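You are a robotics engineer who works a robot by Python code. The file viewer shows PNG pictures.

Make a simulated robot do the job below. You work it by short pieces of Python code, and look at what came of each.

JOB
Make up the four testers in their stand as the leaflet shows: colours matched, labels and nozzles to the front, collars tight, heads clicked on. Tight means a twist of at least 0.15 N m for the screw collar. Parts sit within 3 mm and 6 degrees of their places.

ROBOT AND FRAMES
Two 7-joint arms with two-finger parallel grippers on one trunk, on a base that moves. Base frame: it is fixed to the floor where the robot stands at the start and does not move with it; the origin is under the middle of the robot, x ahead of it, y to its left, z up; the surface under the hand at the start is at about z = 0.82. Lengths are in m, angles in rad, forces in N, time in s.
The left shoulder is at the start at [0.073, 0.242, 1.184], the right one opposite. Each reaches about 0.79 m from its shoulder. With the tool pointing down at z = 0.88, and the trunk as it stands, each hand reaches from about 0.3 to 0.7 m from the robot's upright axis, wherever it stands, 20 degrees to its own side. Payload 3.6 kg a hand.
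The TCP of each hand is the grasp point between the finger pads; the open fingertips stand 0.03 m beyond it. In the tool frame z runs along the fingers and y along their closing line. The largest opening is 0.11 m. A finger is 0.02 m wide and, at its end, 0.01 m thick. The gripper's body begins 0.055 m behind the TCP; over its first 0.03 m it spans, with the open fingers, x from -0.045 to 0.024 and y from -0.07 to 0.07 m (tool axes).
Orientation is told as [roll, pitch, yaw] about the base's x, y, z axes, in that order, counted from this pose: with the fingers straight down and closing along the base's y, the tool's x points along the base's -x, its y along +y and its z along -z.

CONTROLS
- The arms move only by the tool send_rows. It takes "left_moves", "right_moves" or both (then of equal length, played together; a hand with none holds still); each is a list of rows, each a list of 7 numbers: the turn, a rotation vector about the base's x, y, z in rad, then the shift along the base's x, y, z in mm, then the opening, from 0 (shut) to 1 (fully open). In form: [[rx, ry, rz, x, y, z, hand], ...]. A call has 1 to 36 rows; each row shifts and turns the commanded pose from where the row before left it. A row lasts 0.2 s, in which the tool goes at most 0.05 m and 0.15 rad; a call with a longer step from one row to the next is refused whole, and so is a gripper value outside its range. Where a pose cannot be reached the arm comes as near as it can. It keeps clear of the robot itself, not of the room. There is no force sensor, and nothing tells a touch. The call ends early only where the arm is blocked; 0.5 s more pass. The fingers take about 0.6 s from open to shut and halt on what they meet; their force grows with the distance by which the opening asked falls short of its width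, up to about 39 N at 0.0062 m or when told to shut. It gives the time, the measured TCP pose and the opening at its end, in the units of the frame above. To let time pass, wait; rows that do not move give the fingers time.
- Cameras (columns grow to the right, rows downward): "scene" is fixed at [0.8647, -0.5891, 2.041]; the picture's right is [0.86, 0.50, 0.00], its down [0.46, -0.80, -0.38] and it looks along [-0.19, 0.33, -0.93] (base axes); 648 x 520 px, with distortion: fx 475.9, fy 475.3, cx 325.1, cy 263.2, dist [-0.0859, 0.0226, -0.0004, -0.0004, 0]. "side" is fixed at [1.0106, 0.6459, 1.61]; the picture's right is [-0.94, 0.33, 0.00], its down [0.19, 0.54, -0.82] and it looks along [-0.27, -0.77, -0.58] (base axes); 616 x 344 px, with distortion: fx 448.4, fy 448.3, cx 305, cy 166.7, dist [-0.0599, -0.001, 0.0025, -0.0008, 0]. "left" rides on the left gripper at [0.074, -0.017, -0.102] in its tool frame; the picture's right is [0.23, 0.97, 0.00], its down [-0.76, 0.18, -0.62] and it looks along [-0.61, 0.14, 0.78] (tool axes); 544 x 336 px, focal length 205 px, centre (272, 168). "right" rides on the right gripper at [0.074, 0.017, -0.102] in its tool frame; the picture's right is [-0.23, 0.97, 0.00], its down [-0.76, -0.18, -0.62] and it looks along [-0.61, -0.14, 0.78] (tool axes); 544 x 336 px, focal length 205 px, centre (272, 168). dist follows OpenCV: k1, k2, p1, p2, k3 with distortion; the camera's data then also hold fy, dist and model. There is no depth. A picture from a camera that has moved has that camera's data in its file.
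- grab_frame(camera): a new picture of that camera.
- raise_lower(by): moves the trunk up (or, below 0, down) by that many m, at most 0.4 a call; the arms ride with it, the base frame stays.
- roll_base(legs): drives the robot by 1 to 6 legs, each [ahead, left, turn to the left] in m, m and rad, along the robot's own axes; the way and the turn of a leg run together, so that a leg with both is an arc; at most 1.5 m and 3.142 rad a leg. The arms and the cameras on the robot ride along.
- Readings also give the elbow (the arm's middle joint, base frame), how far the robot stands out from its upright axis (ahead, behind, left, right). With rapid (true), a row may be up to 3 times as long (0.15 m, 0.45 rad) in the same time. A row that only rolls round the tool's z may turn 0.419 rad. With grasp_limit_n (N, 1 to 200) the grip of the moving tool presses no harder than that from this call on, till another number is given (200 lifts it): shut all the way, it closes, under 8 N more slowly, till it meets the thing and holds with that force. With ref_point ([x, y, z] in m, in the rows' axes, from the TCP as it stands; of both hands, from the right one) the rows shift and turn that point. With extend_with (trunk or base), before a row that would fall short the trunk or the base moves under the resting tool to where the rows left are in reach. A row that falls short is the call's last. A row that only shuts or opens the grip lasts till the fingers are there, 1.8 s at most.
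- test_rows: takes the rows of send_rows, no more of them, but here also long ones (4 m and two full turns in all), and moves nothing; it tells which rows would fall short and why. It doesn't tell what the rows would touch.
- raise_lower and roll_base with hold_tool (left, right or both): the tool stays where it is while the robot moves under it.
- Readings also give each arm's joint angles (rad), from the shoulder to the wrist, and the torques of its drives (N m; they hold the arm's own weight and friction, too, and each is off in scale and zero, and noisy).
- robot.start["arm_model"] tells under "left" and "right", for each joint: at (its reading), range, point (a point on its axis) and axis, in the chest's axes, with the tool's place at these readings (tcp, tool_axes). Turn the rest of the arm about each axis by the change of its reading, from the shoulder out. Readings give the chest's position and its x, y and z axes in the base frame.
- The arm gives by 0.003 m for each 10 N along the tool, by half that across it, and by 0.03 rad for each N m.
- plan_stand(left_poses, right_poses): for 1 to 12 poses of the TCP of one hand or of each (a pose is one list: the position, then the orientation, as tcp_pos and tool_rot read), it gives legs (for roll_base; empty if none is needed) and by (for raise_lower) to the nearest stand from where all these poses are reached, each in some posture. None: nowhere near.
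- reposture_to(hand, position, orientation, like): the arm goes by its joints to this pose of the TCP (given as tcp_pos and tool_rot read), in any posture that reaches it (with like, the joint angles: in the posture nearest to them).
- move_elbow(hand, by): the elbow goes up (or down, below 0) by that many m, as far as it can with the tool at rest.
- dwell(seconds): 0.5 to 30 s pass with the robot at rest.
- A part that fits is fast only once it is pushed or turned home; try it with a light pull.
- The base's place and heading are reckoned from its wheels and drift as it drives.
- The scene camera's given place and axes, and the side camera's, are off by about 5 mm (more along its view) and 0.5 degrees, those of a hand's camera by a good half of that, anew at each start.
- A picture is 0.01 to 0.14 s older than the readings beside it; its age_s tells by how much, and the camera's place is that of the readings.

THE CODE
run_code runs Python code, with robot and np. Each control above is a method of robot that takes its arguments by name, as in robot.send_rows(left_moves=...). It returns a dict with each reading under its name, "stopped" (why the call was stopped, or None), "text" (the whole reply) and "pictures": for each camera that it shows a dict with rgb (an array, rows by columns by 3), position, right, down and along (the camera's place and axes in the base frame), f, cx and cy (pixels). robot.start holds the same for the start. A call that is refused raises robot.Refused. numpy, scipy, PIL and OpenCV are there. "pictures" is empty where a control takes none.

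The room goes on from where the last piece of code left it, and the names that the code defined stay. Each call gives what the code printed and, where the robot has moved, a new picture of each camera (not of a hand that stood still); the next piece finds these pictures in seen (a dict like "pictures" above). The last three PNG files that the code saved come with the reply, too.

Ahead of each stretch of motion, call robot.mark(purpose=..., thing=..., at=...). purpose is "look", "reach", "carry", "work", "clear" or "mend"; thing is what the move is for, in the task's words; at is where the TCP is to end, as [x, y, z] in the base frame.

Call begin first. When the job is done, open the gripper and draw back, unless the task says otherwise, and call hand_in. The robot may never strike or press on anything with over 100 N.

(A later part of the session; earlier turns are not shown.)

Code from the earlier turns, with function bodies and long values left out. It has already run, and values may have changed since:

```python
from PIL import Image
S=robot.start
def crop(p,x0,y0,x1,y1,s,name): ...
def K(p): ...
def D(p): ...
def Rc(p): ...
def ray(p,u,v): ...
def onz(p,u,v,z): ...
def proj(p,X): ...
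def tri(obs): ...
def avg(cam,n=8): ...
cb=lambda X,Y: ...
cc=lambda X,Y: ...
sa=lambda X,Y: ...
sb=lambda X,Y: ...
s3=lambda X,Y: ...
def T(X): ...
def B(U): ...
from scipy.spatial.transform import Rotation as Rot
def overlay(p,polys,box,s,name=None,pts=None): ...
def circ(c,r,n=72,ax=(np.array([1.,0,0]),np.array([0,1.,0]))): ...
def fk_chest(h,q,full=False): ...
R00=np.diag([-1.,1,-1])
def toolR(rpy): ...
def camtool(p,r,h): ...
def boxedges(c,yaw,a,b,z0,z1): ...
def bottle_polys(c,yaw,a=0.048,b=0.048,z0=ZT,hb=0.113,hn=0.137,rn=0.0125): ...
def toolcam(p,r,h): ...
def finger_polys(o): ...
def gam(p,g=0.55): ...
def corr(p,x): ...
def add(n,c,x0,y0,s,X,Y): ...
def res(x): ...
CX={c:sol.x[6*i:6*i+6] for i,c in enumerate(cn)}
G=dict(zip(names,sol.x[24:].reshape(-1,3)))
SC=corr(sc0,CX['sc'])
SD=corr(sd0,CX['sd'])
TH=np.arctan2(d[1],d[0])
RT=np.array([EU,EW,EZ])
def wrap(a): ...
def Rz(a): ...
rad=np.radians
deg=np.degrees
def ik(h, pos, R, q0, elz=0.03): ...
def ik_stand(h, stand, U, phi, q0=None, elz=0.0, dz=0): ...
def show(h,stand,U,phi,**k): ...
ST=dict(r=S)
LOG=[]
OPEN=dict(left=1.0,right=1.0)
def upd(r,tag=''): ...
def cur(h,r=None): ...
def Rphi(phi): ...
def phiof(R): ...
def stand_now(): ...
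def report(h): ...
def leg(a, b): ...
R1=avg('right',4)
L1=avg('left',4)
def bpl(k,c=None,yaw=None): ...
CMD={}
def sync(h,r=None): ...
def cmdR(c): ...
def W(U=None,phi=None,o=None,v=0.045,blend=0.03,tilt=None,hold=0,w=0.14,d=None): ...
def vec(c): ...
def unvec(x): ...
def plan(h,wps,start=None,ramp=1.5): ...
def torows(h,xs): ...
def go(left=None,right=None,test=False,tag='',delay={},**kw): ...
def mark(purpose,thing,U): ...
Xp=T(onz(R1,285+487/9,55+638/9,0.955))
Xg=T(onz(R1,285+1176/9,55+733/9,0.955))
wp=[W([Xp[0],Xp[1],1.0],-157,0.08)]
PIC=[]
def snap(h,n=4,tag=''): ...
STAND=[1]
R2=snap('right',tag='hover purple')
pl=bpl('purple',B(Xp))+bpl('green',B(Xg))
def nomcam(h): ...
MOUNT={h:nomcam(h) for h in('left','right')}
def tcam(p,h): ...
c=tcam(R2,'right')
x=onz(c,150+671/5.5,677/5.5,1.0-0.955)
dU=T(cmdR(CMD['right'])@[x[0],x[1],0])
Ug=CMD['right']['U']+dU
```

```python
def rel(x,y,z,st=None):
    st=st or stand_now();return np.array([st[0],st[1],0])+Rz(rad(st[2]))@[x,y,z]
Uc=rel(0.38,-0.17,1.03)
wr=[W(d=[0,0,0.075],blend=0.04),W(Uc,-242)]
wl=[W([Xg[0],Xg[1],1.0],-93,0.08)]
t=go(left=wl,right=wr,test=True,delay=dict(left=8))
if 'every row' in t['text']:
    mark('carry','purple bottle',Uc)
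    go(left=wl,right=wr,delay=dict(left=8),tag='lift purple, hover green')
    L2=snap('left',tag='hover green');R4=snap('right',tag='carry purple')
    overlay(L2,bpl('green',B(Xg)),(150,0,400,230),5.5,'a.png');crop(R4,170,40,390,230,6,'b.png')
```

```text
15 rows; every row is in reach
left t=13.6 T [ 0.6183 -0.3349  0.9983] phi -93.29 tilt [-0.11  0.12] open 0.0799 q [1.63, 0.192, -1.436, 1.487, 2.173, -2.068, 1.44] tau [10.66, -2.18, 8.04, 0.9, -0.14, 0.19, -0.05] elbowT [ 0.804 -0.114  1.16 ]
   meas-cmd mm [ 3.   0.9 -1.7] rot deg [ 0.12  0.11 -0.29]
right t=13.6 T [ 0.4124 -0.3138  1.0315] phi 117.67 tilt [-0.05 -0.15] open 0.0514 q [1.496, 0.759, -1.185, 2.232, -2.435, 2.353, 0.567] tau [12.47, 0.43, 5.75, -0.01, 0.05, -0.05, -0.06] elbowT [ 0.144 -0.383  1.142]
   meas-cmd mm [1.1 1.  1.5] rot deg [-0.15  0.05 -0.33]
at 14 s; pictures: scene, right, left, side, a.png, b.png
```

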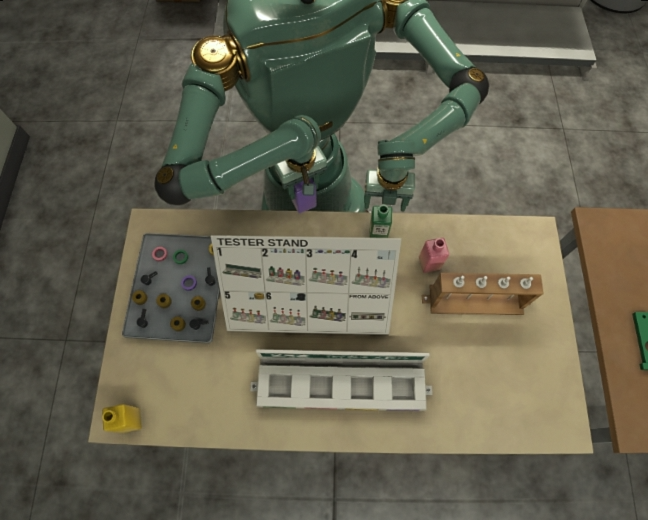

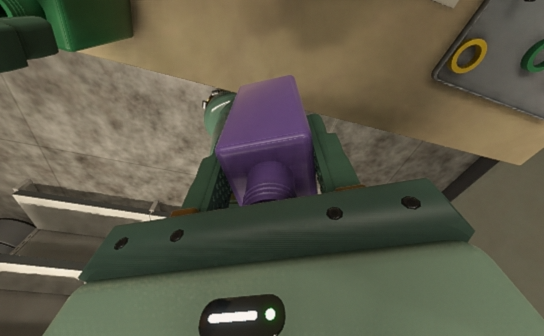

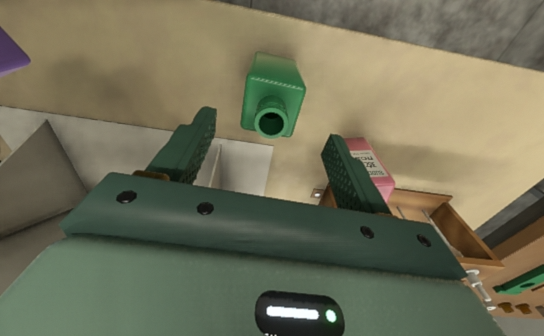

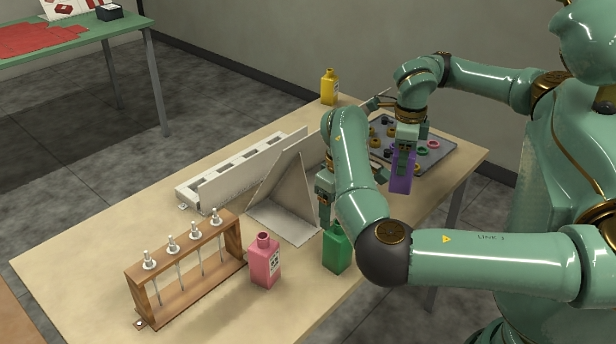

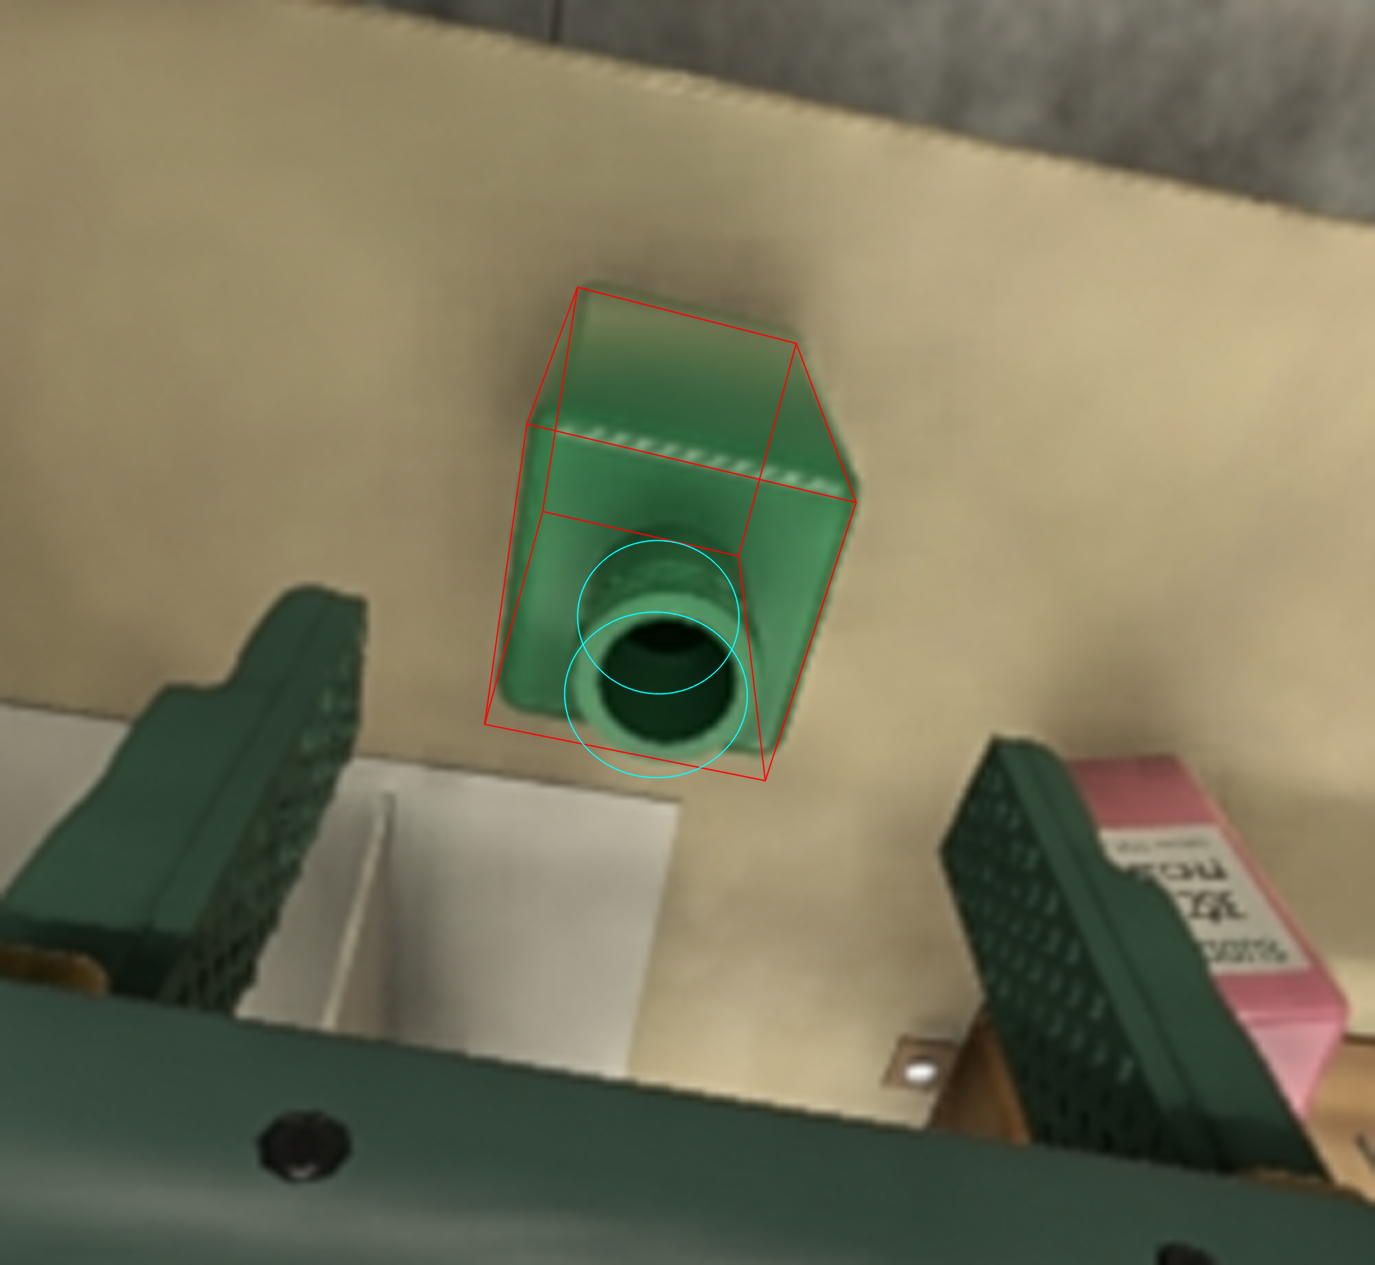

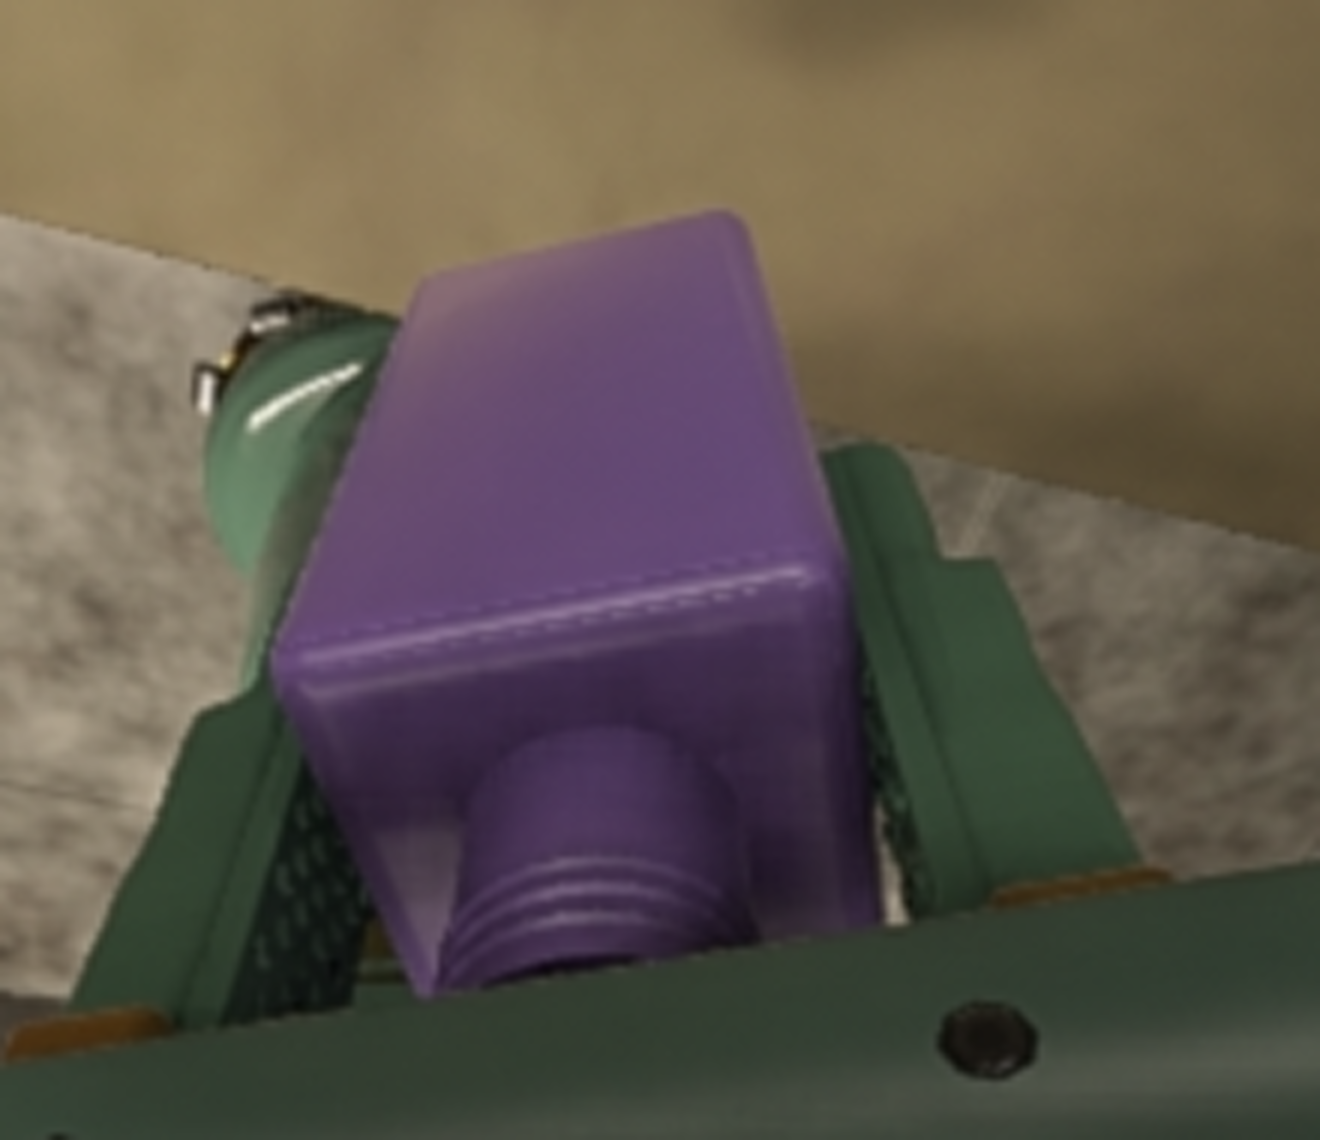

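```python
c=tcam(L2,'left');x=onz(c,150+667/5.5,681/5.5,0.999-0.955);print('neck in tool',x)
dU=T(cmdR(CMD['left'])@[x[0]-0.0005,x[1],0]);Ug=CMD['left']['U']+dU;Ug[2]=0.913
mark('reach','green bottle',Ug)
go(left=[W(Ug,v=0.03,blend=-1),W(o=0.0)],tag='grip green',grasp_limit_n=30)
L3=snap('left',tag='grip green')
if 0.045<ST['r']['left_opening']<0.056:
    Uc=rel(0.38,0.17,1.03)
    wl=[W(d=[0,0,0.08],blend=0.04),W(Uc,-242)]
    t=go(left=wl,test=True)
    if 'every row' in t['text']:
        mark('carry','green bottle',Uc);go(left=wl,tag='lift green');L4=snap('left',tag='carry green')
        print(ST['r']['stands out'])
```

```text
neck in tool [ 0.0024 -0.0012  0.044 ]
left t=16.4 T [ 0.6174 -0.334   0.9126] phi -93.29 tilt [-0.05  0.12] open 0.0513 q [1.438, 0.183, -1.445, 1.45, 1.936, -1.965, 1.347] tau [9.98, -2.91, 7.4, 1.54, -0.25, 0.24, -0.17] elbowT [ 0.795 -0.106  1.101]
   meas-cmd mm [ 3.2 -0.3 -0.4] rot deg [ 0.12  0.05 -0.29]
22 rows; every row is in reach
left t=21.2 T [ 0.7118 -0.1559  1.0315] phi 118.08 tilt [-0.21  0.15] open 0.0513 q [1.466, 0.777, -1.145, 2.238, 2.485, -2.389, -0.812] tau [7.75, -1.04, 6.83, -0.24, -0.11, 0.19, -0.05] elbowT [0.916 0.03  1.133]
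   meas-cmd mm [ 0.3 -0.7  1.5] rot deg [0.15 0.21 0.08]
[0.479, 0.276, 0.513, 0.508]
at 21 s; pictures: scene, left, side
```

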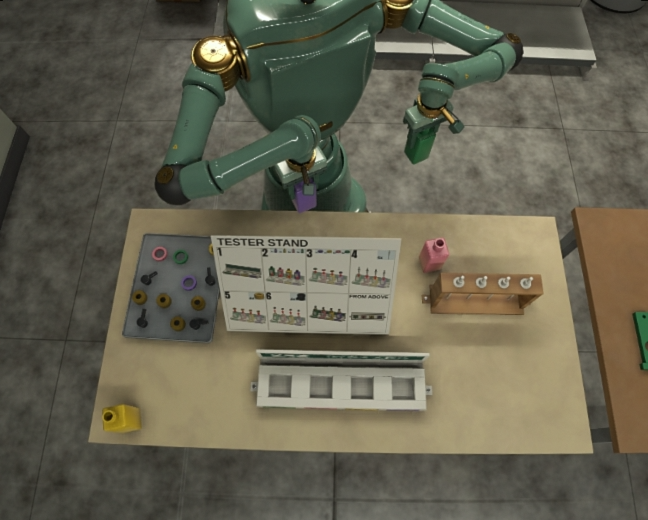

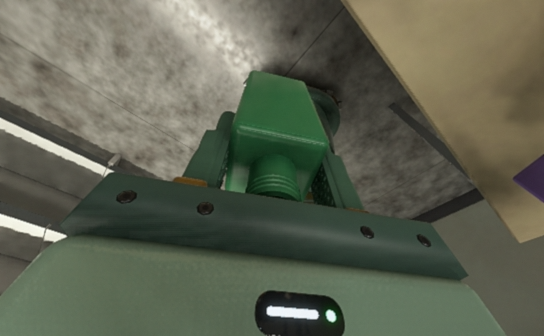

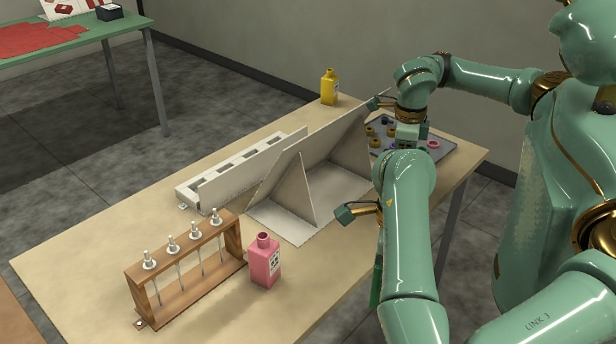

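```python
Pst=(0.644,-1.189,125)
qR=np.array(ST['r']['right_joint angles']);qL=np.array(ST['r']['left_joint angles'])
for U,phi in(([0.663,-0.775,0.916],-90),([0.663,-0.775,1.03],-90),([0.752,-0.429,0.912],-76),([0.752,-0.429,1.10],-76),([0.463,-0.775,0.916],90),([0.957,-0.533,1.11],60),([0.663,-0.775,1.12],60)): show('right',Pst,U,phi,q0=qR,elz=-0.04)
for U,phi in(([0.363,-0.775,0.916],-90),([-0.007,-0.869,0.912],-75),([0.563,-0.775,1.07],90)): show('left',Pst,U,phi,q0=qL,elz=-0.04)
route=[stand_now(),(-0.22,0.19,-62),(-0.60,-0.27,0),(-0.60,-0.925,0),(-0.12,-1.42,90)]
legs=[leg(a,b) for a,b in zip(route[:-1],route[1:])];print(legs)
mark('carry','green and purple bottles',[0.05,-1.04,1.03])
r=upd(robot.roll_base(legs=legs),'drive2');STAND[0]=2
print(r['time'],stand_now());report('left');report('right')
```

```text
right [0.663, -0.775, 0.916] -90 err 0.0 q [ 1.47  1.17 -1.63  2.42 -2.39  1.75  1.34] elbow [ 0.943 -0.715  1.147]
right [0.663, -0.775, 1.03] -90 err 0.0 q [ 1.38  1.13 -1.05  2.45 -2.33  2.29  1.07] elbow [ 0.936 -0.711  1.147]
right [0.752, -0.429, 0.912] -76 err 0.0 q [ 1.53  0.93 -1.52  0.86 -2.11  1.7  -0.23] elbow [ 0.873 -0.688  1.147]
right [0.752, -0.429, 1.1] -76 err 0.0 q [ 1.73  0.88 -1.11  0.82 -2.86  2.47 -0.71] elbow [ 0.858 -0.683  1.201]
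right [0.463, -0.775, 0.916] 90 err 0.0 q [ 1.6   0.49 -1.68  1.85 -2.25  1.73 -1.69] elbow [ 0.735 -0.687  1.148]
right [0.957, -0.533, 1.11] 60 err 0.0 q [ 1.63  1.57 -1.1   1.4  -2.66  2.54 -3.21] elbow [ 1.04  -0.79   1.196]
right [0.663, -0.775, 1.12] 60 err 0.0 q [ 1.5   1.   -0.8   2.35 -2.51  2.86 -1.91] elbow [ 0.901 -0.695  1.165]
left [0.363, -0.775, 0.916] -90 err 0.0 q [ 1.61  0.13 -1.67  1.37  2.01 -1.73 -1.97] elbow [ 0.216 -1.021  1.147]
left [-0.007, -0.869, 0.912] -75 err 0.0 q [ 1.58  0.55 -1.6   0.76  2.08 -1.7  -2.76] elbow [ 0.131 -1.119  1.146]
left [0.563, -0.775, 1.07] 90 err 0.0 q [ 1.56 -0.4  -1.13  1.23  2.32 -2.61  2.  ] elbow [ 0.366 -0.959  1.154]
[[-0.3620952023544405, -0.49044979765664726, 8.654577388449883e-05], [-0.09329155388956065, -0.6198122395770844, 1.0821041362364843], [0.0, -0.655, 0.0], [-0.011780972450961637, -0.7657632093125121, 1.5707963267948966]]
37.1 (np.float64(-0.18518199248588918), np.float64(-1.439545080801208), np.float64(91.14665993089078))
left t=37.1 T [-0.3653 -1.0601  1.0311] phi -88.48 tilt [-0.05 -0.23] open 0.0513 q [1.464, 0.778, -1.145, 2.236, 2.484, -2.389, -0.812] tau [7.66, -0.84, 7.05, -0.05, -0.19, 0.18, -0.08] elbowT [-0.633 -1.136  1.136]
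right t=37.1 T [-0.0245 -1.0521  1.0307] phi -88.99 tilt [ 0.06 -0.06] open 0.0513 q [1.497, 0.757, -1.185, 2.232, -2.436, 2.353, 0.569] tau [12.22, 0.71, 5.73, -0.17, 0.1, 0.02, -0.12] elbowT [ 0.246 -1.112  1.144]
at 37 s; pictures: scene, right, left, side
```

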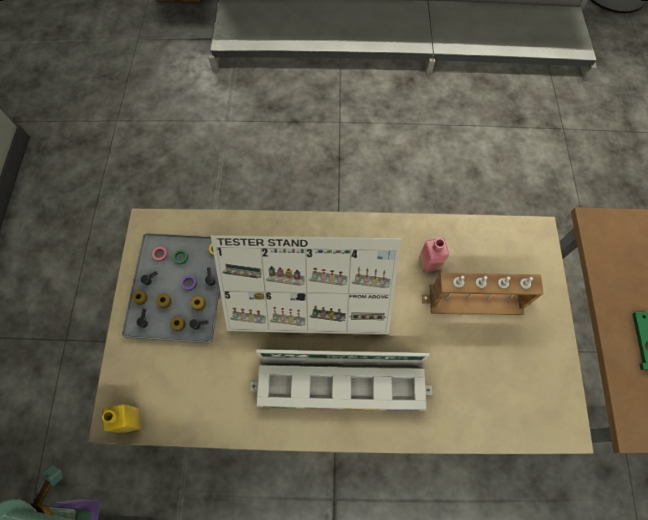

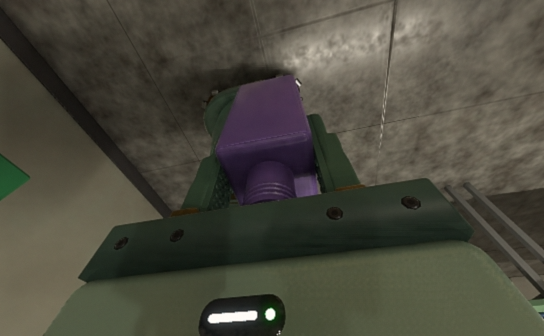

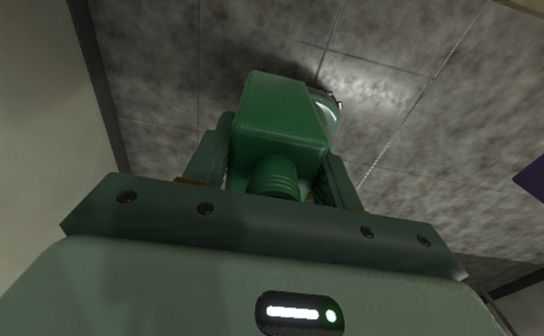

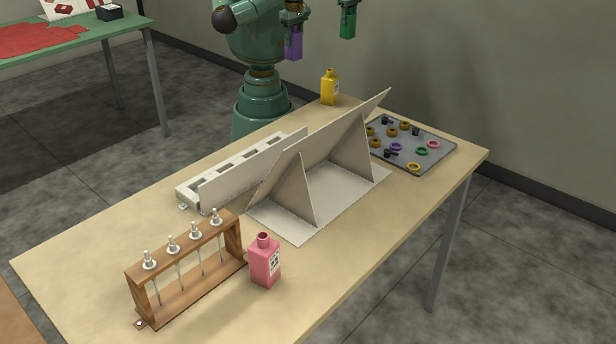

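```python
def fixed(cam,n=4):
    return corr(avg(cam,n),CX['sc' if cam=='scene' else 'sd'])
SD1=fixed('side');SC1=fixed('scene')
pl=[]
for h in('left','right'):
    p,R=cur(h);pl+=[(e,(255,0,0)) for e in boxedges(p,TH+rad(phiof(R)),.05,.05,p[2]-.092,p[2]+.016)]
    cpos=p+R@MOUNT[h][0];pl+=[(circ(cpos,.012),(255,255,0))]
overlay(SD1,pl,(220,0,390,110),8,'a.png');overlay(SC1,pl,(0,420,160,520),8,'b.png');
```

```text
at 37 s; pictures: a.png, b.png
```

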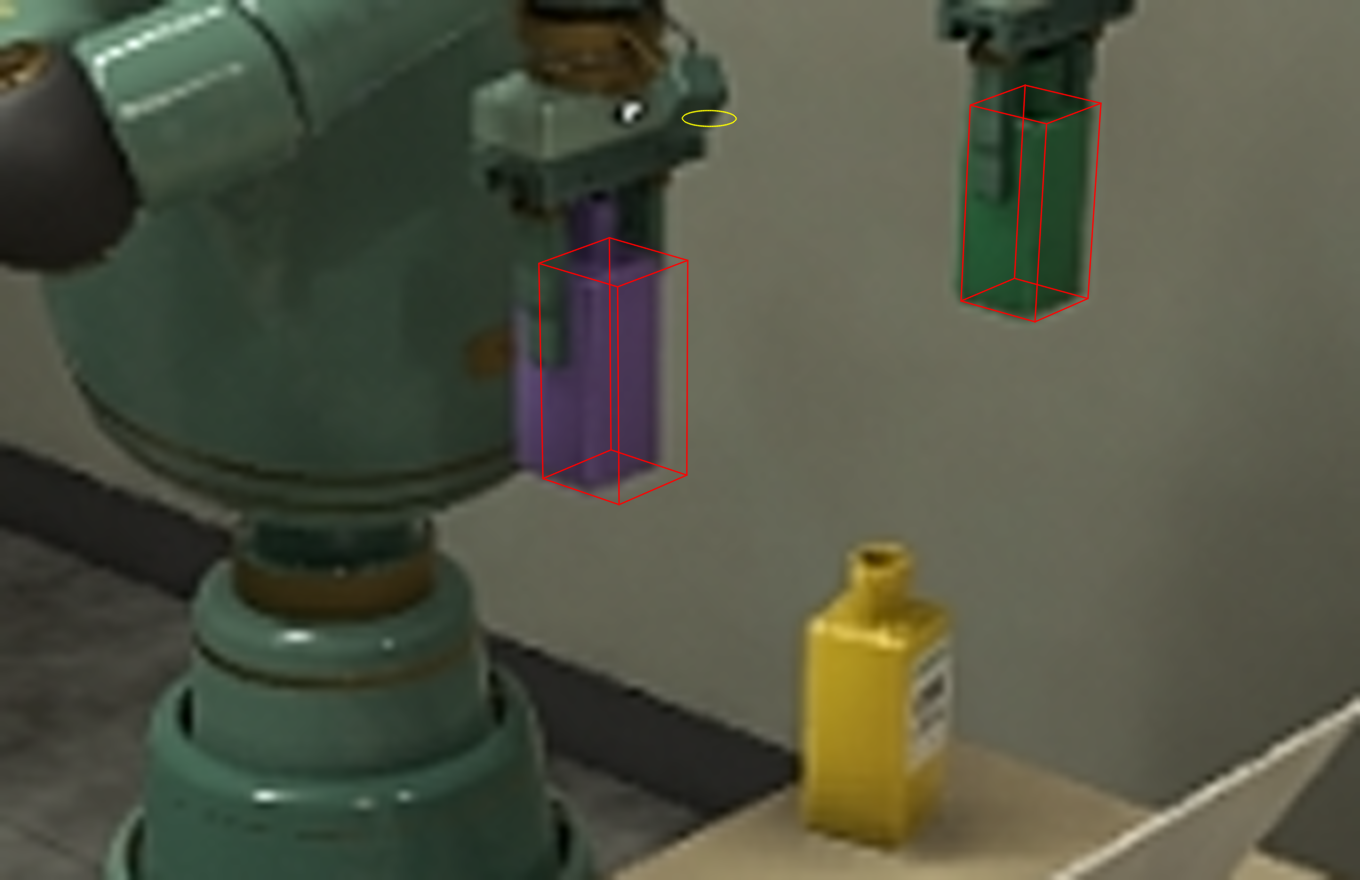

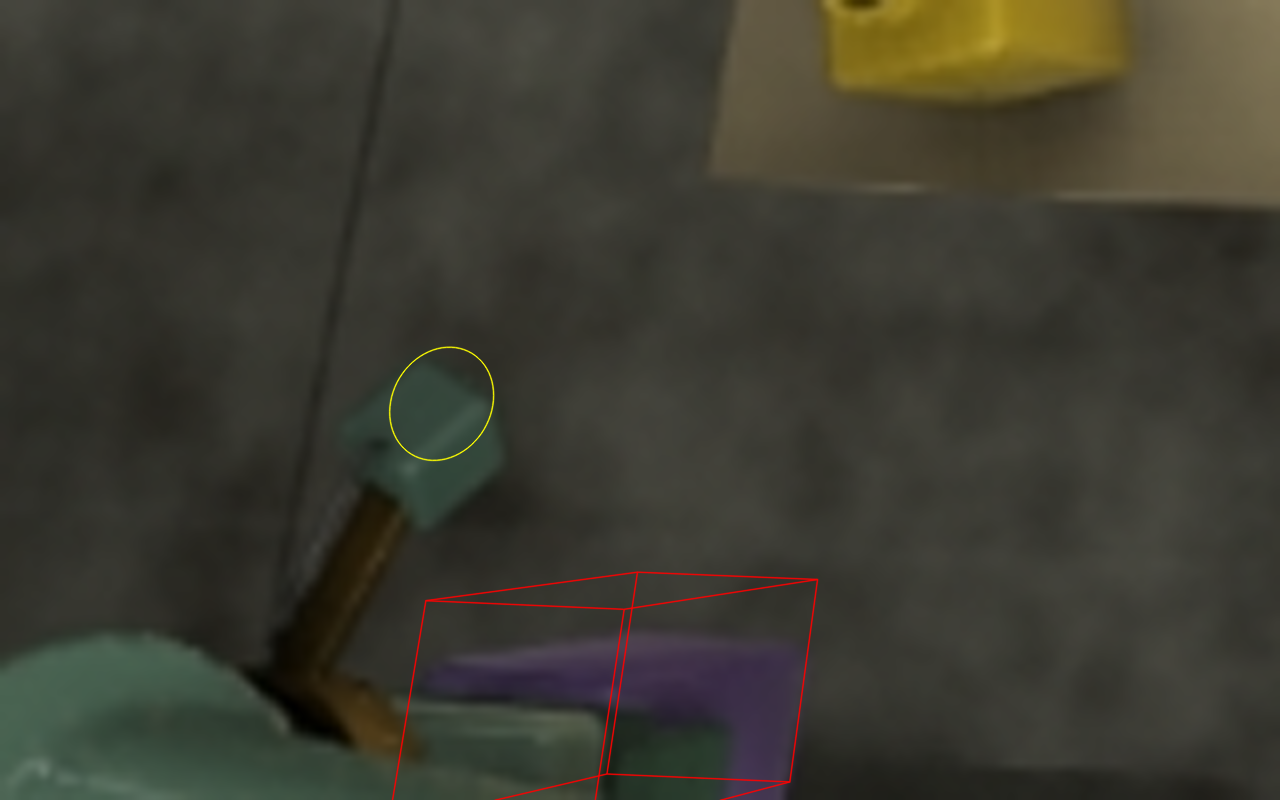

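```python
TH0=TH;RT0=RT.copy();GT={k:v@RT0.T for k,v in G.items()}
OFF=np.zeros(3)
def setframe(th,off):
    global TH,RT,OFF
    TH=th;RT=Rz(-th);OFF=np.array(off,float)
def Tv(X): return np.array(X,float)@RT.T
def Bv(U): return np.array(U,float)@RT
def T(X): return Tv(X)+OFF
def B(U): return Bv(np.array(U,float)-OFF)
def camT(p,Rm,off):
    q=dict(p);q['position']=np.array(p['position'])@Rm.T+off;q['right'],q['down'],q['along']=Rc(p)@Rm.T;return q
def fixed(cam,n=4): return camT(corr(avg(cam,n),CX['sc' if cam=='scene' else 'sd']),RT0,np.zeros(3))
SCT=camT(SC,RT0,0);SDT=camT(SD,RT0,0)
def torows(h,xs):
    rows=[];prev=CMD[h]
    for x in xs:
        c=unvec(x);rv=Rot.from_matrix(cmdR(c)@cmdR(prev).T).as_rotvec()
        rows.append([float(a) for a in np.r_[rv,Bv(c['U']-prev['U'])*1000,c['o']]]);prev=c
    return rows
def cmdRT(c): return Rot.from_rotvec(c['tilt']).as_matrix()@Rz(rad(c['phi']))@R00   # table frame; tilt in table axes
def cmdR(c): return RT.T@cmdRT(c)
def report(h):
    r=ST['r'];p,R=cur(h)
    print(h,'t=%.1f'%r['time'],'T',T(p),'phi %.2f'%phiof(R),'tilt',np.round(deg(Tv(R[:,2])[:2]),2),'open',r[h+'_opening'],'q',r[h+'_joint angles'],'tau',r[h+'_joint torques'],'elbowT',np.round(T(r[h+'_elbow']),3))
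def go(left=None,right=None,test=False,tag='',delay={},quiet=False,**kw):
    xs={h:(plan(h,w) if isinstance(w[0],dict) else list(w)) for h,w in(('left',left),('right',right)) if w}
    for h in xs: xs[h]=[vec(CMD[h])]*delay.get(h,0)+xs[h]
    n=max(len(v) for v in xs.values())
    for h in xs: xs[h]+=[xs[h][-1]]*(n-len(xs[h]))
    if test:
        k=int(np.ceil(n/36));idx=sorted(set(list(range(k-1,n,k))+[n-1]))[-36:]
        t=robot.test_rows(**{h+'_moves':torows(h,[xs[h][i] for i in idx]) for h in xs});print(n,'rows;',t['text']);return 'every row is in reach' in t['text']
    nch=int(np.ceil(n/36));step=int(np.ceil(n/nch))
    for i in range(0,n,step):
        r=robot.send_rows(**{h+'_moves':torows(h,xs[h][i:i+step]) for h in xs},**kw)
        for h in xs: CMD[h]=unvec(xs[h][i:i+step][-1]);OPEN[h]=CMD[h]['o']
        upd(r,tag);LOG[-1][1]['cmd']={h:dict(CMD[h]) for h in CMD}
        if r['stopped']:
            print(r['text']);raise RuntimeError('stopped')
    if not quiet:
      for h in xs:
        report(h);print('   meas-cmd mm',np.round((T(cur(h)[0])-CMD[h]['U'])*1000,1),'rot deg',np.round(deg(Tv(Rot.from_matrix(cur(h)[1]@cmdR(CMD[h]).T).as_rotvec())),2))
    return r
def resync(h,phi_near):
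    p,R=cur(h);ph=phiof(R);ph=phi_near+deg(wrap(rad(ph-phi_near)))
    CMD[h]=dict(U=T(p),phi=ph,tilt=CMD[h]['tilt'],o=OPEN[h])
sdT=camT(SD1,RT0,0)
obs=[]
for h,(X,Y) in dict(right=(593,490),left=(1027,321)).items():
    p,R=cur(h);pr=T(p)+[.025,.025,-.092];ob=onz(sdT,220+X/8,Y/8,pr[2]);print(h,pr,ob,ob-pr)
```

```text
right [ 0.0005 -1.0271  0.9387] [-0.0048 -1.0485  0.9387] [-0.0053 -0.0214  0.    ]
left [-0.3403 -1.0351  0.9391] [-0.3388 -1.0383  0.9391] [ 0.0015 -0.0032  0.    ]
at 37 s; pictures: none, as the robot has not moved
```

```python
def adjust(about,shift,dth):
    # true = Rz(dth)(believed-about)+about+shift
    about=np.array(about,float);Rm=Rz(rad(dth))
    setframe(TH-rad(dth),Rm@(OFF-about)+about+np.array(shift,float))
    for h in CMD:
        CMD[h]['U']=Rm@(CMD[h]['U']-about)+about+np.array(shift,float);CMD[h]['phi']+=dth
adjust([-0.0245,-1.052,0],[-0.003,-0.015,0],-1.2)
print(stand_now())
lg=leg(stand_now(),Pst);print(lg)
mark('carry','green and purple bottles',[0.565,-0.78,1.03])
r=upd(robot.roll_base(legs=[lg]),'drive3');STAND[0]=3
print(r['time'],stand_now());report('left');report('right')
for h in('left','right'): resync(h,-55)
R5=snap('right',tag='at P');L5=snap('left',tag='at P');SC2=fixed('scene');SD2=fixed('side')
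```

```text
(np.float64(-0.1962628840755107), np.float64(-1.4510950160064118), np.float64(89.9466599308908))
[-0.0023339834530927764, -0.8940660228769598, 0.6117961980272122]
42.6 (np.float64(0.6388382525665779), np.float64(-1.1774351877906295), np.float64(125.75652212656725))
left t=42.6 T [ 0.2753 -0.9738  1.0315] phi -53.92 tilt [ 0.23 -0.12] open 0.0513 q [1.464, 0.778, -1.145, 2.236, 2.484, -2.389, -0.812] tau [7.77, -0.55, 6.9, -0.06, -0.14, 0.15, -0.06] elbowT [ 0.099 -1.184  1.136]
right t=42.6 T [ 0.5507 -0.7733  1.0315] phi -54.21 tilt [0.11 0.15] open 0.0513 q [1.497, 0.757, -1.185, 2.232, -2.436, 2.354, 0.569] tau [12.04, 0.84, 6.06, -0.22, 0.11, -0.11, -0.07] elbowT [ 0.807 -0.67   1.141]
at 43 s; pictures: scene, right, left, side
```

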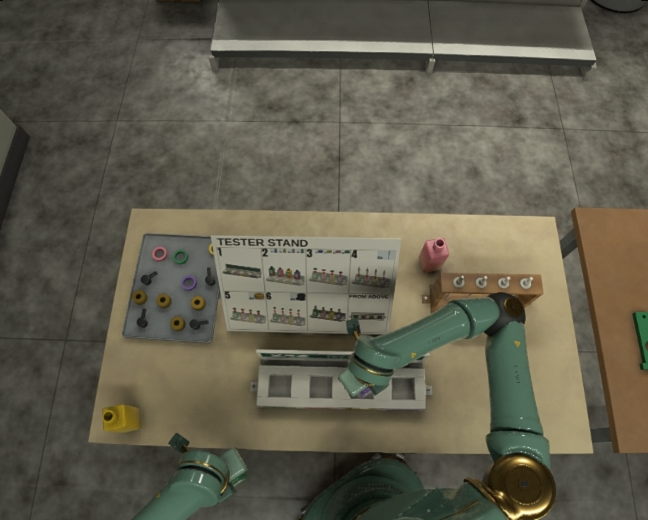

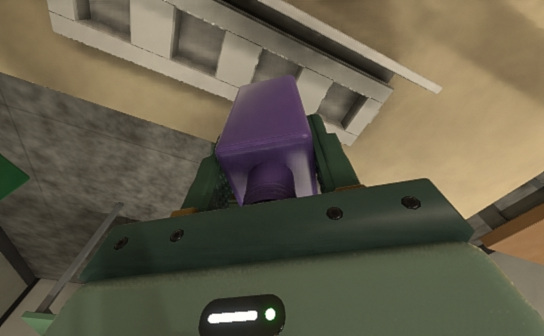

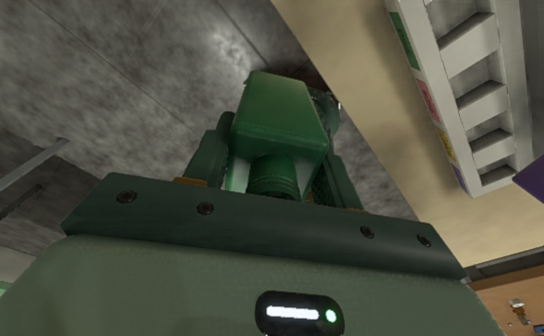

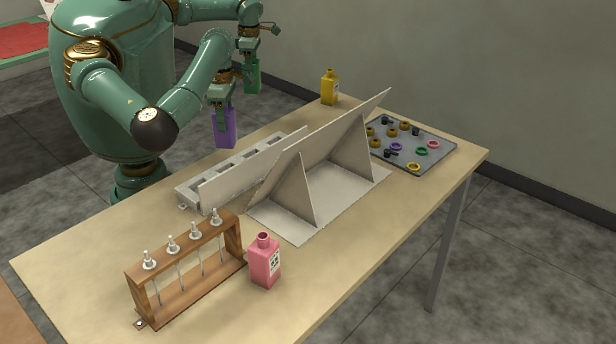

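```python
crop(gam(R5,.8),40,0,450,160,3.6,'a.png');crop(gam(L5,.8),375,0,544,210,6,'b.png');crop(SCT,245,345,440,420,7.5,'c.png')
```

```text
at 43 s; pictures: a.png, b.png, c.png
```

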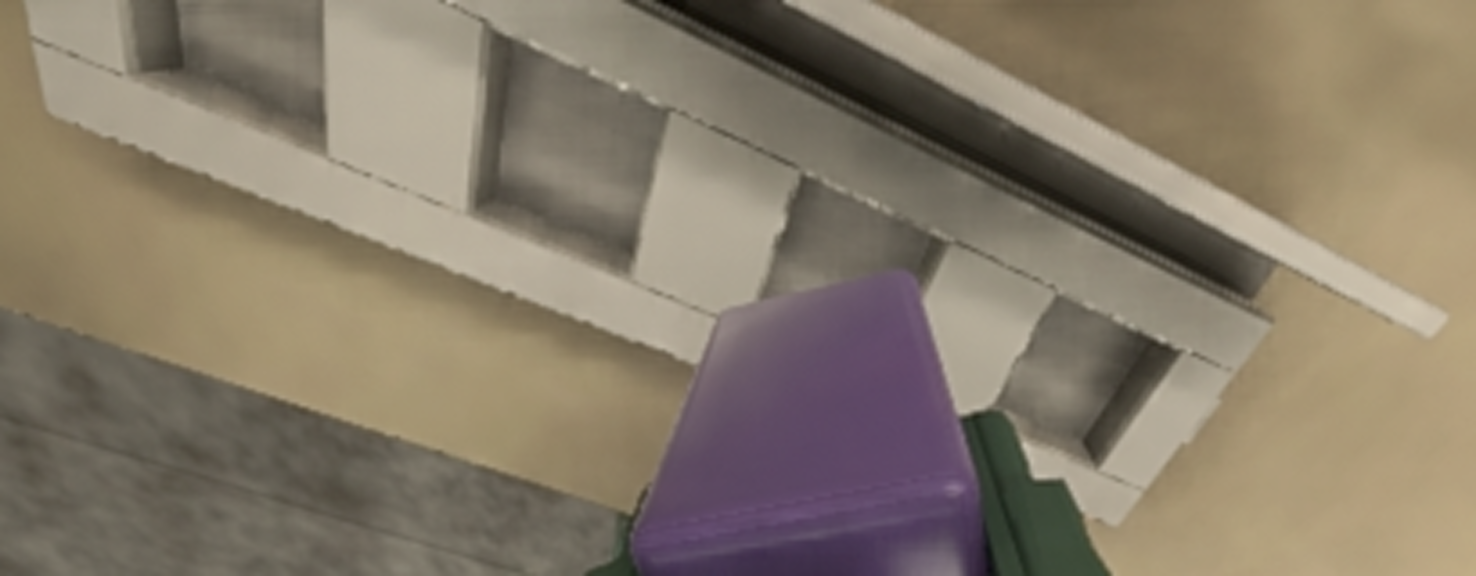

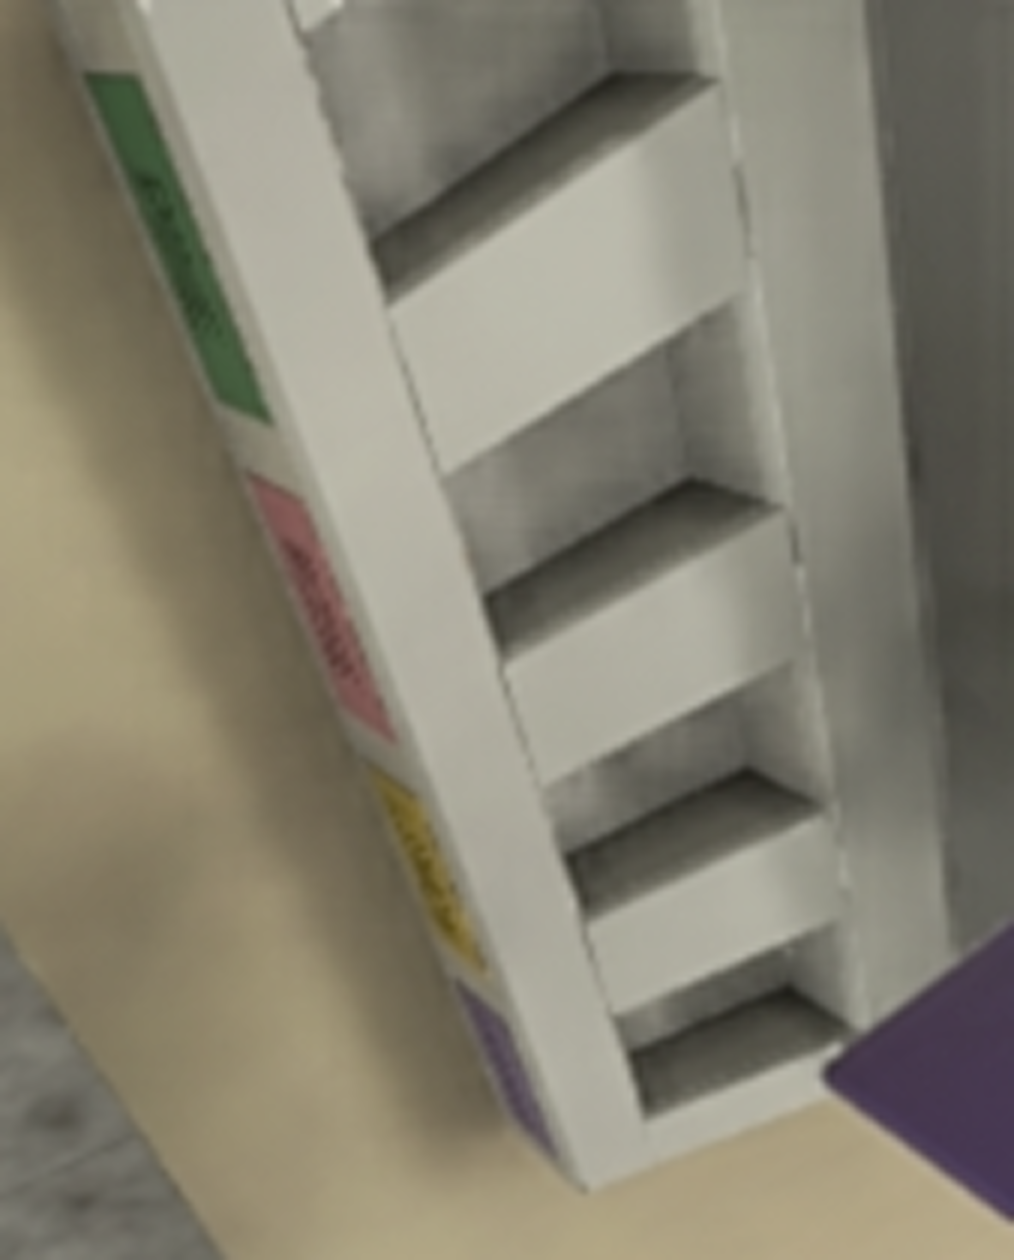

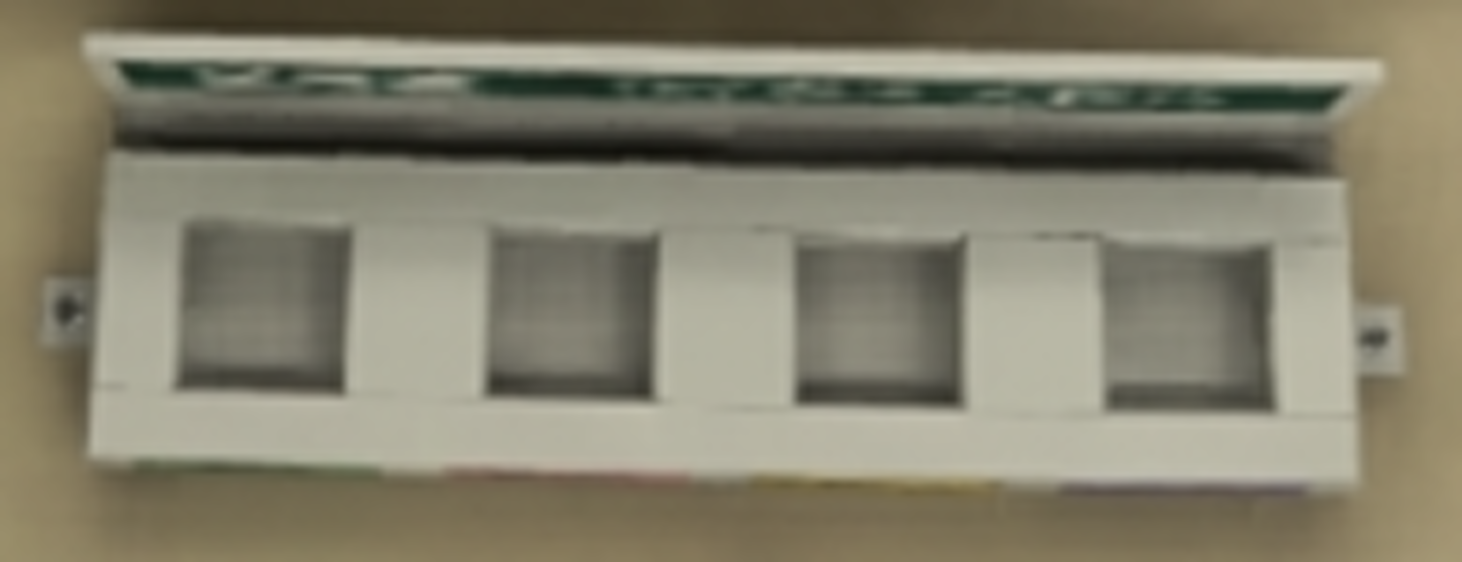

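```python
def tile(ims,name,cols):
    h=max(i.shape[0] for i in ims);w=max(i.shape[1] for i in ims)
    rows=int(np.ceil(len(ims)/cols));o=np.zeros((rows*h,cols*w,3),np.uint8)
    for k,i in enumerate(ims): o[(k//cols)*h:(k//cols)*h+i.shape[0],(k%cols)*w:(k%cols)*w+i.shape[1]]=i
    Image.fromarray(o).save(name)
def fpolys(o,a=0.01,dl=0.0,zt=0.03,th=0.01):
    pl=[]
    for s in(1,-1):
        y0=s*(o/2+dl);y1=s*(o/2+dl+th)
        pl.append((np.array([[a,y0,-.02],[a,y0,zt],[-a,y0,zt],[-a,y0,-.02]]),(255,0,0)))
        pl.append((np.array([[a,y0,zt],[a,y1,zt],[a,y1,.012]]),(255,255,0)))
    return pl
ims=[]
for p,h,o,boxes in((L2,'left',.08,[(165,95,235,190),(305,120,375,215)]),(R2,'right',.08,[(165,120,235,215),(312,95,382,190)])):
    for b in boxes: ims.append(overlay(gam(tcam(p,h),.5),[],b,7))
tile(ims,'a.png',2)
```

```text
at 43 s; pictures: a.png
```

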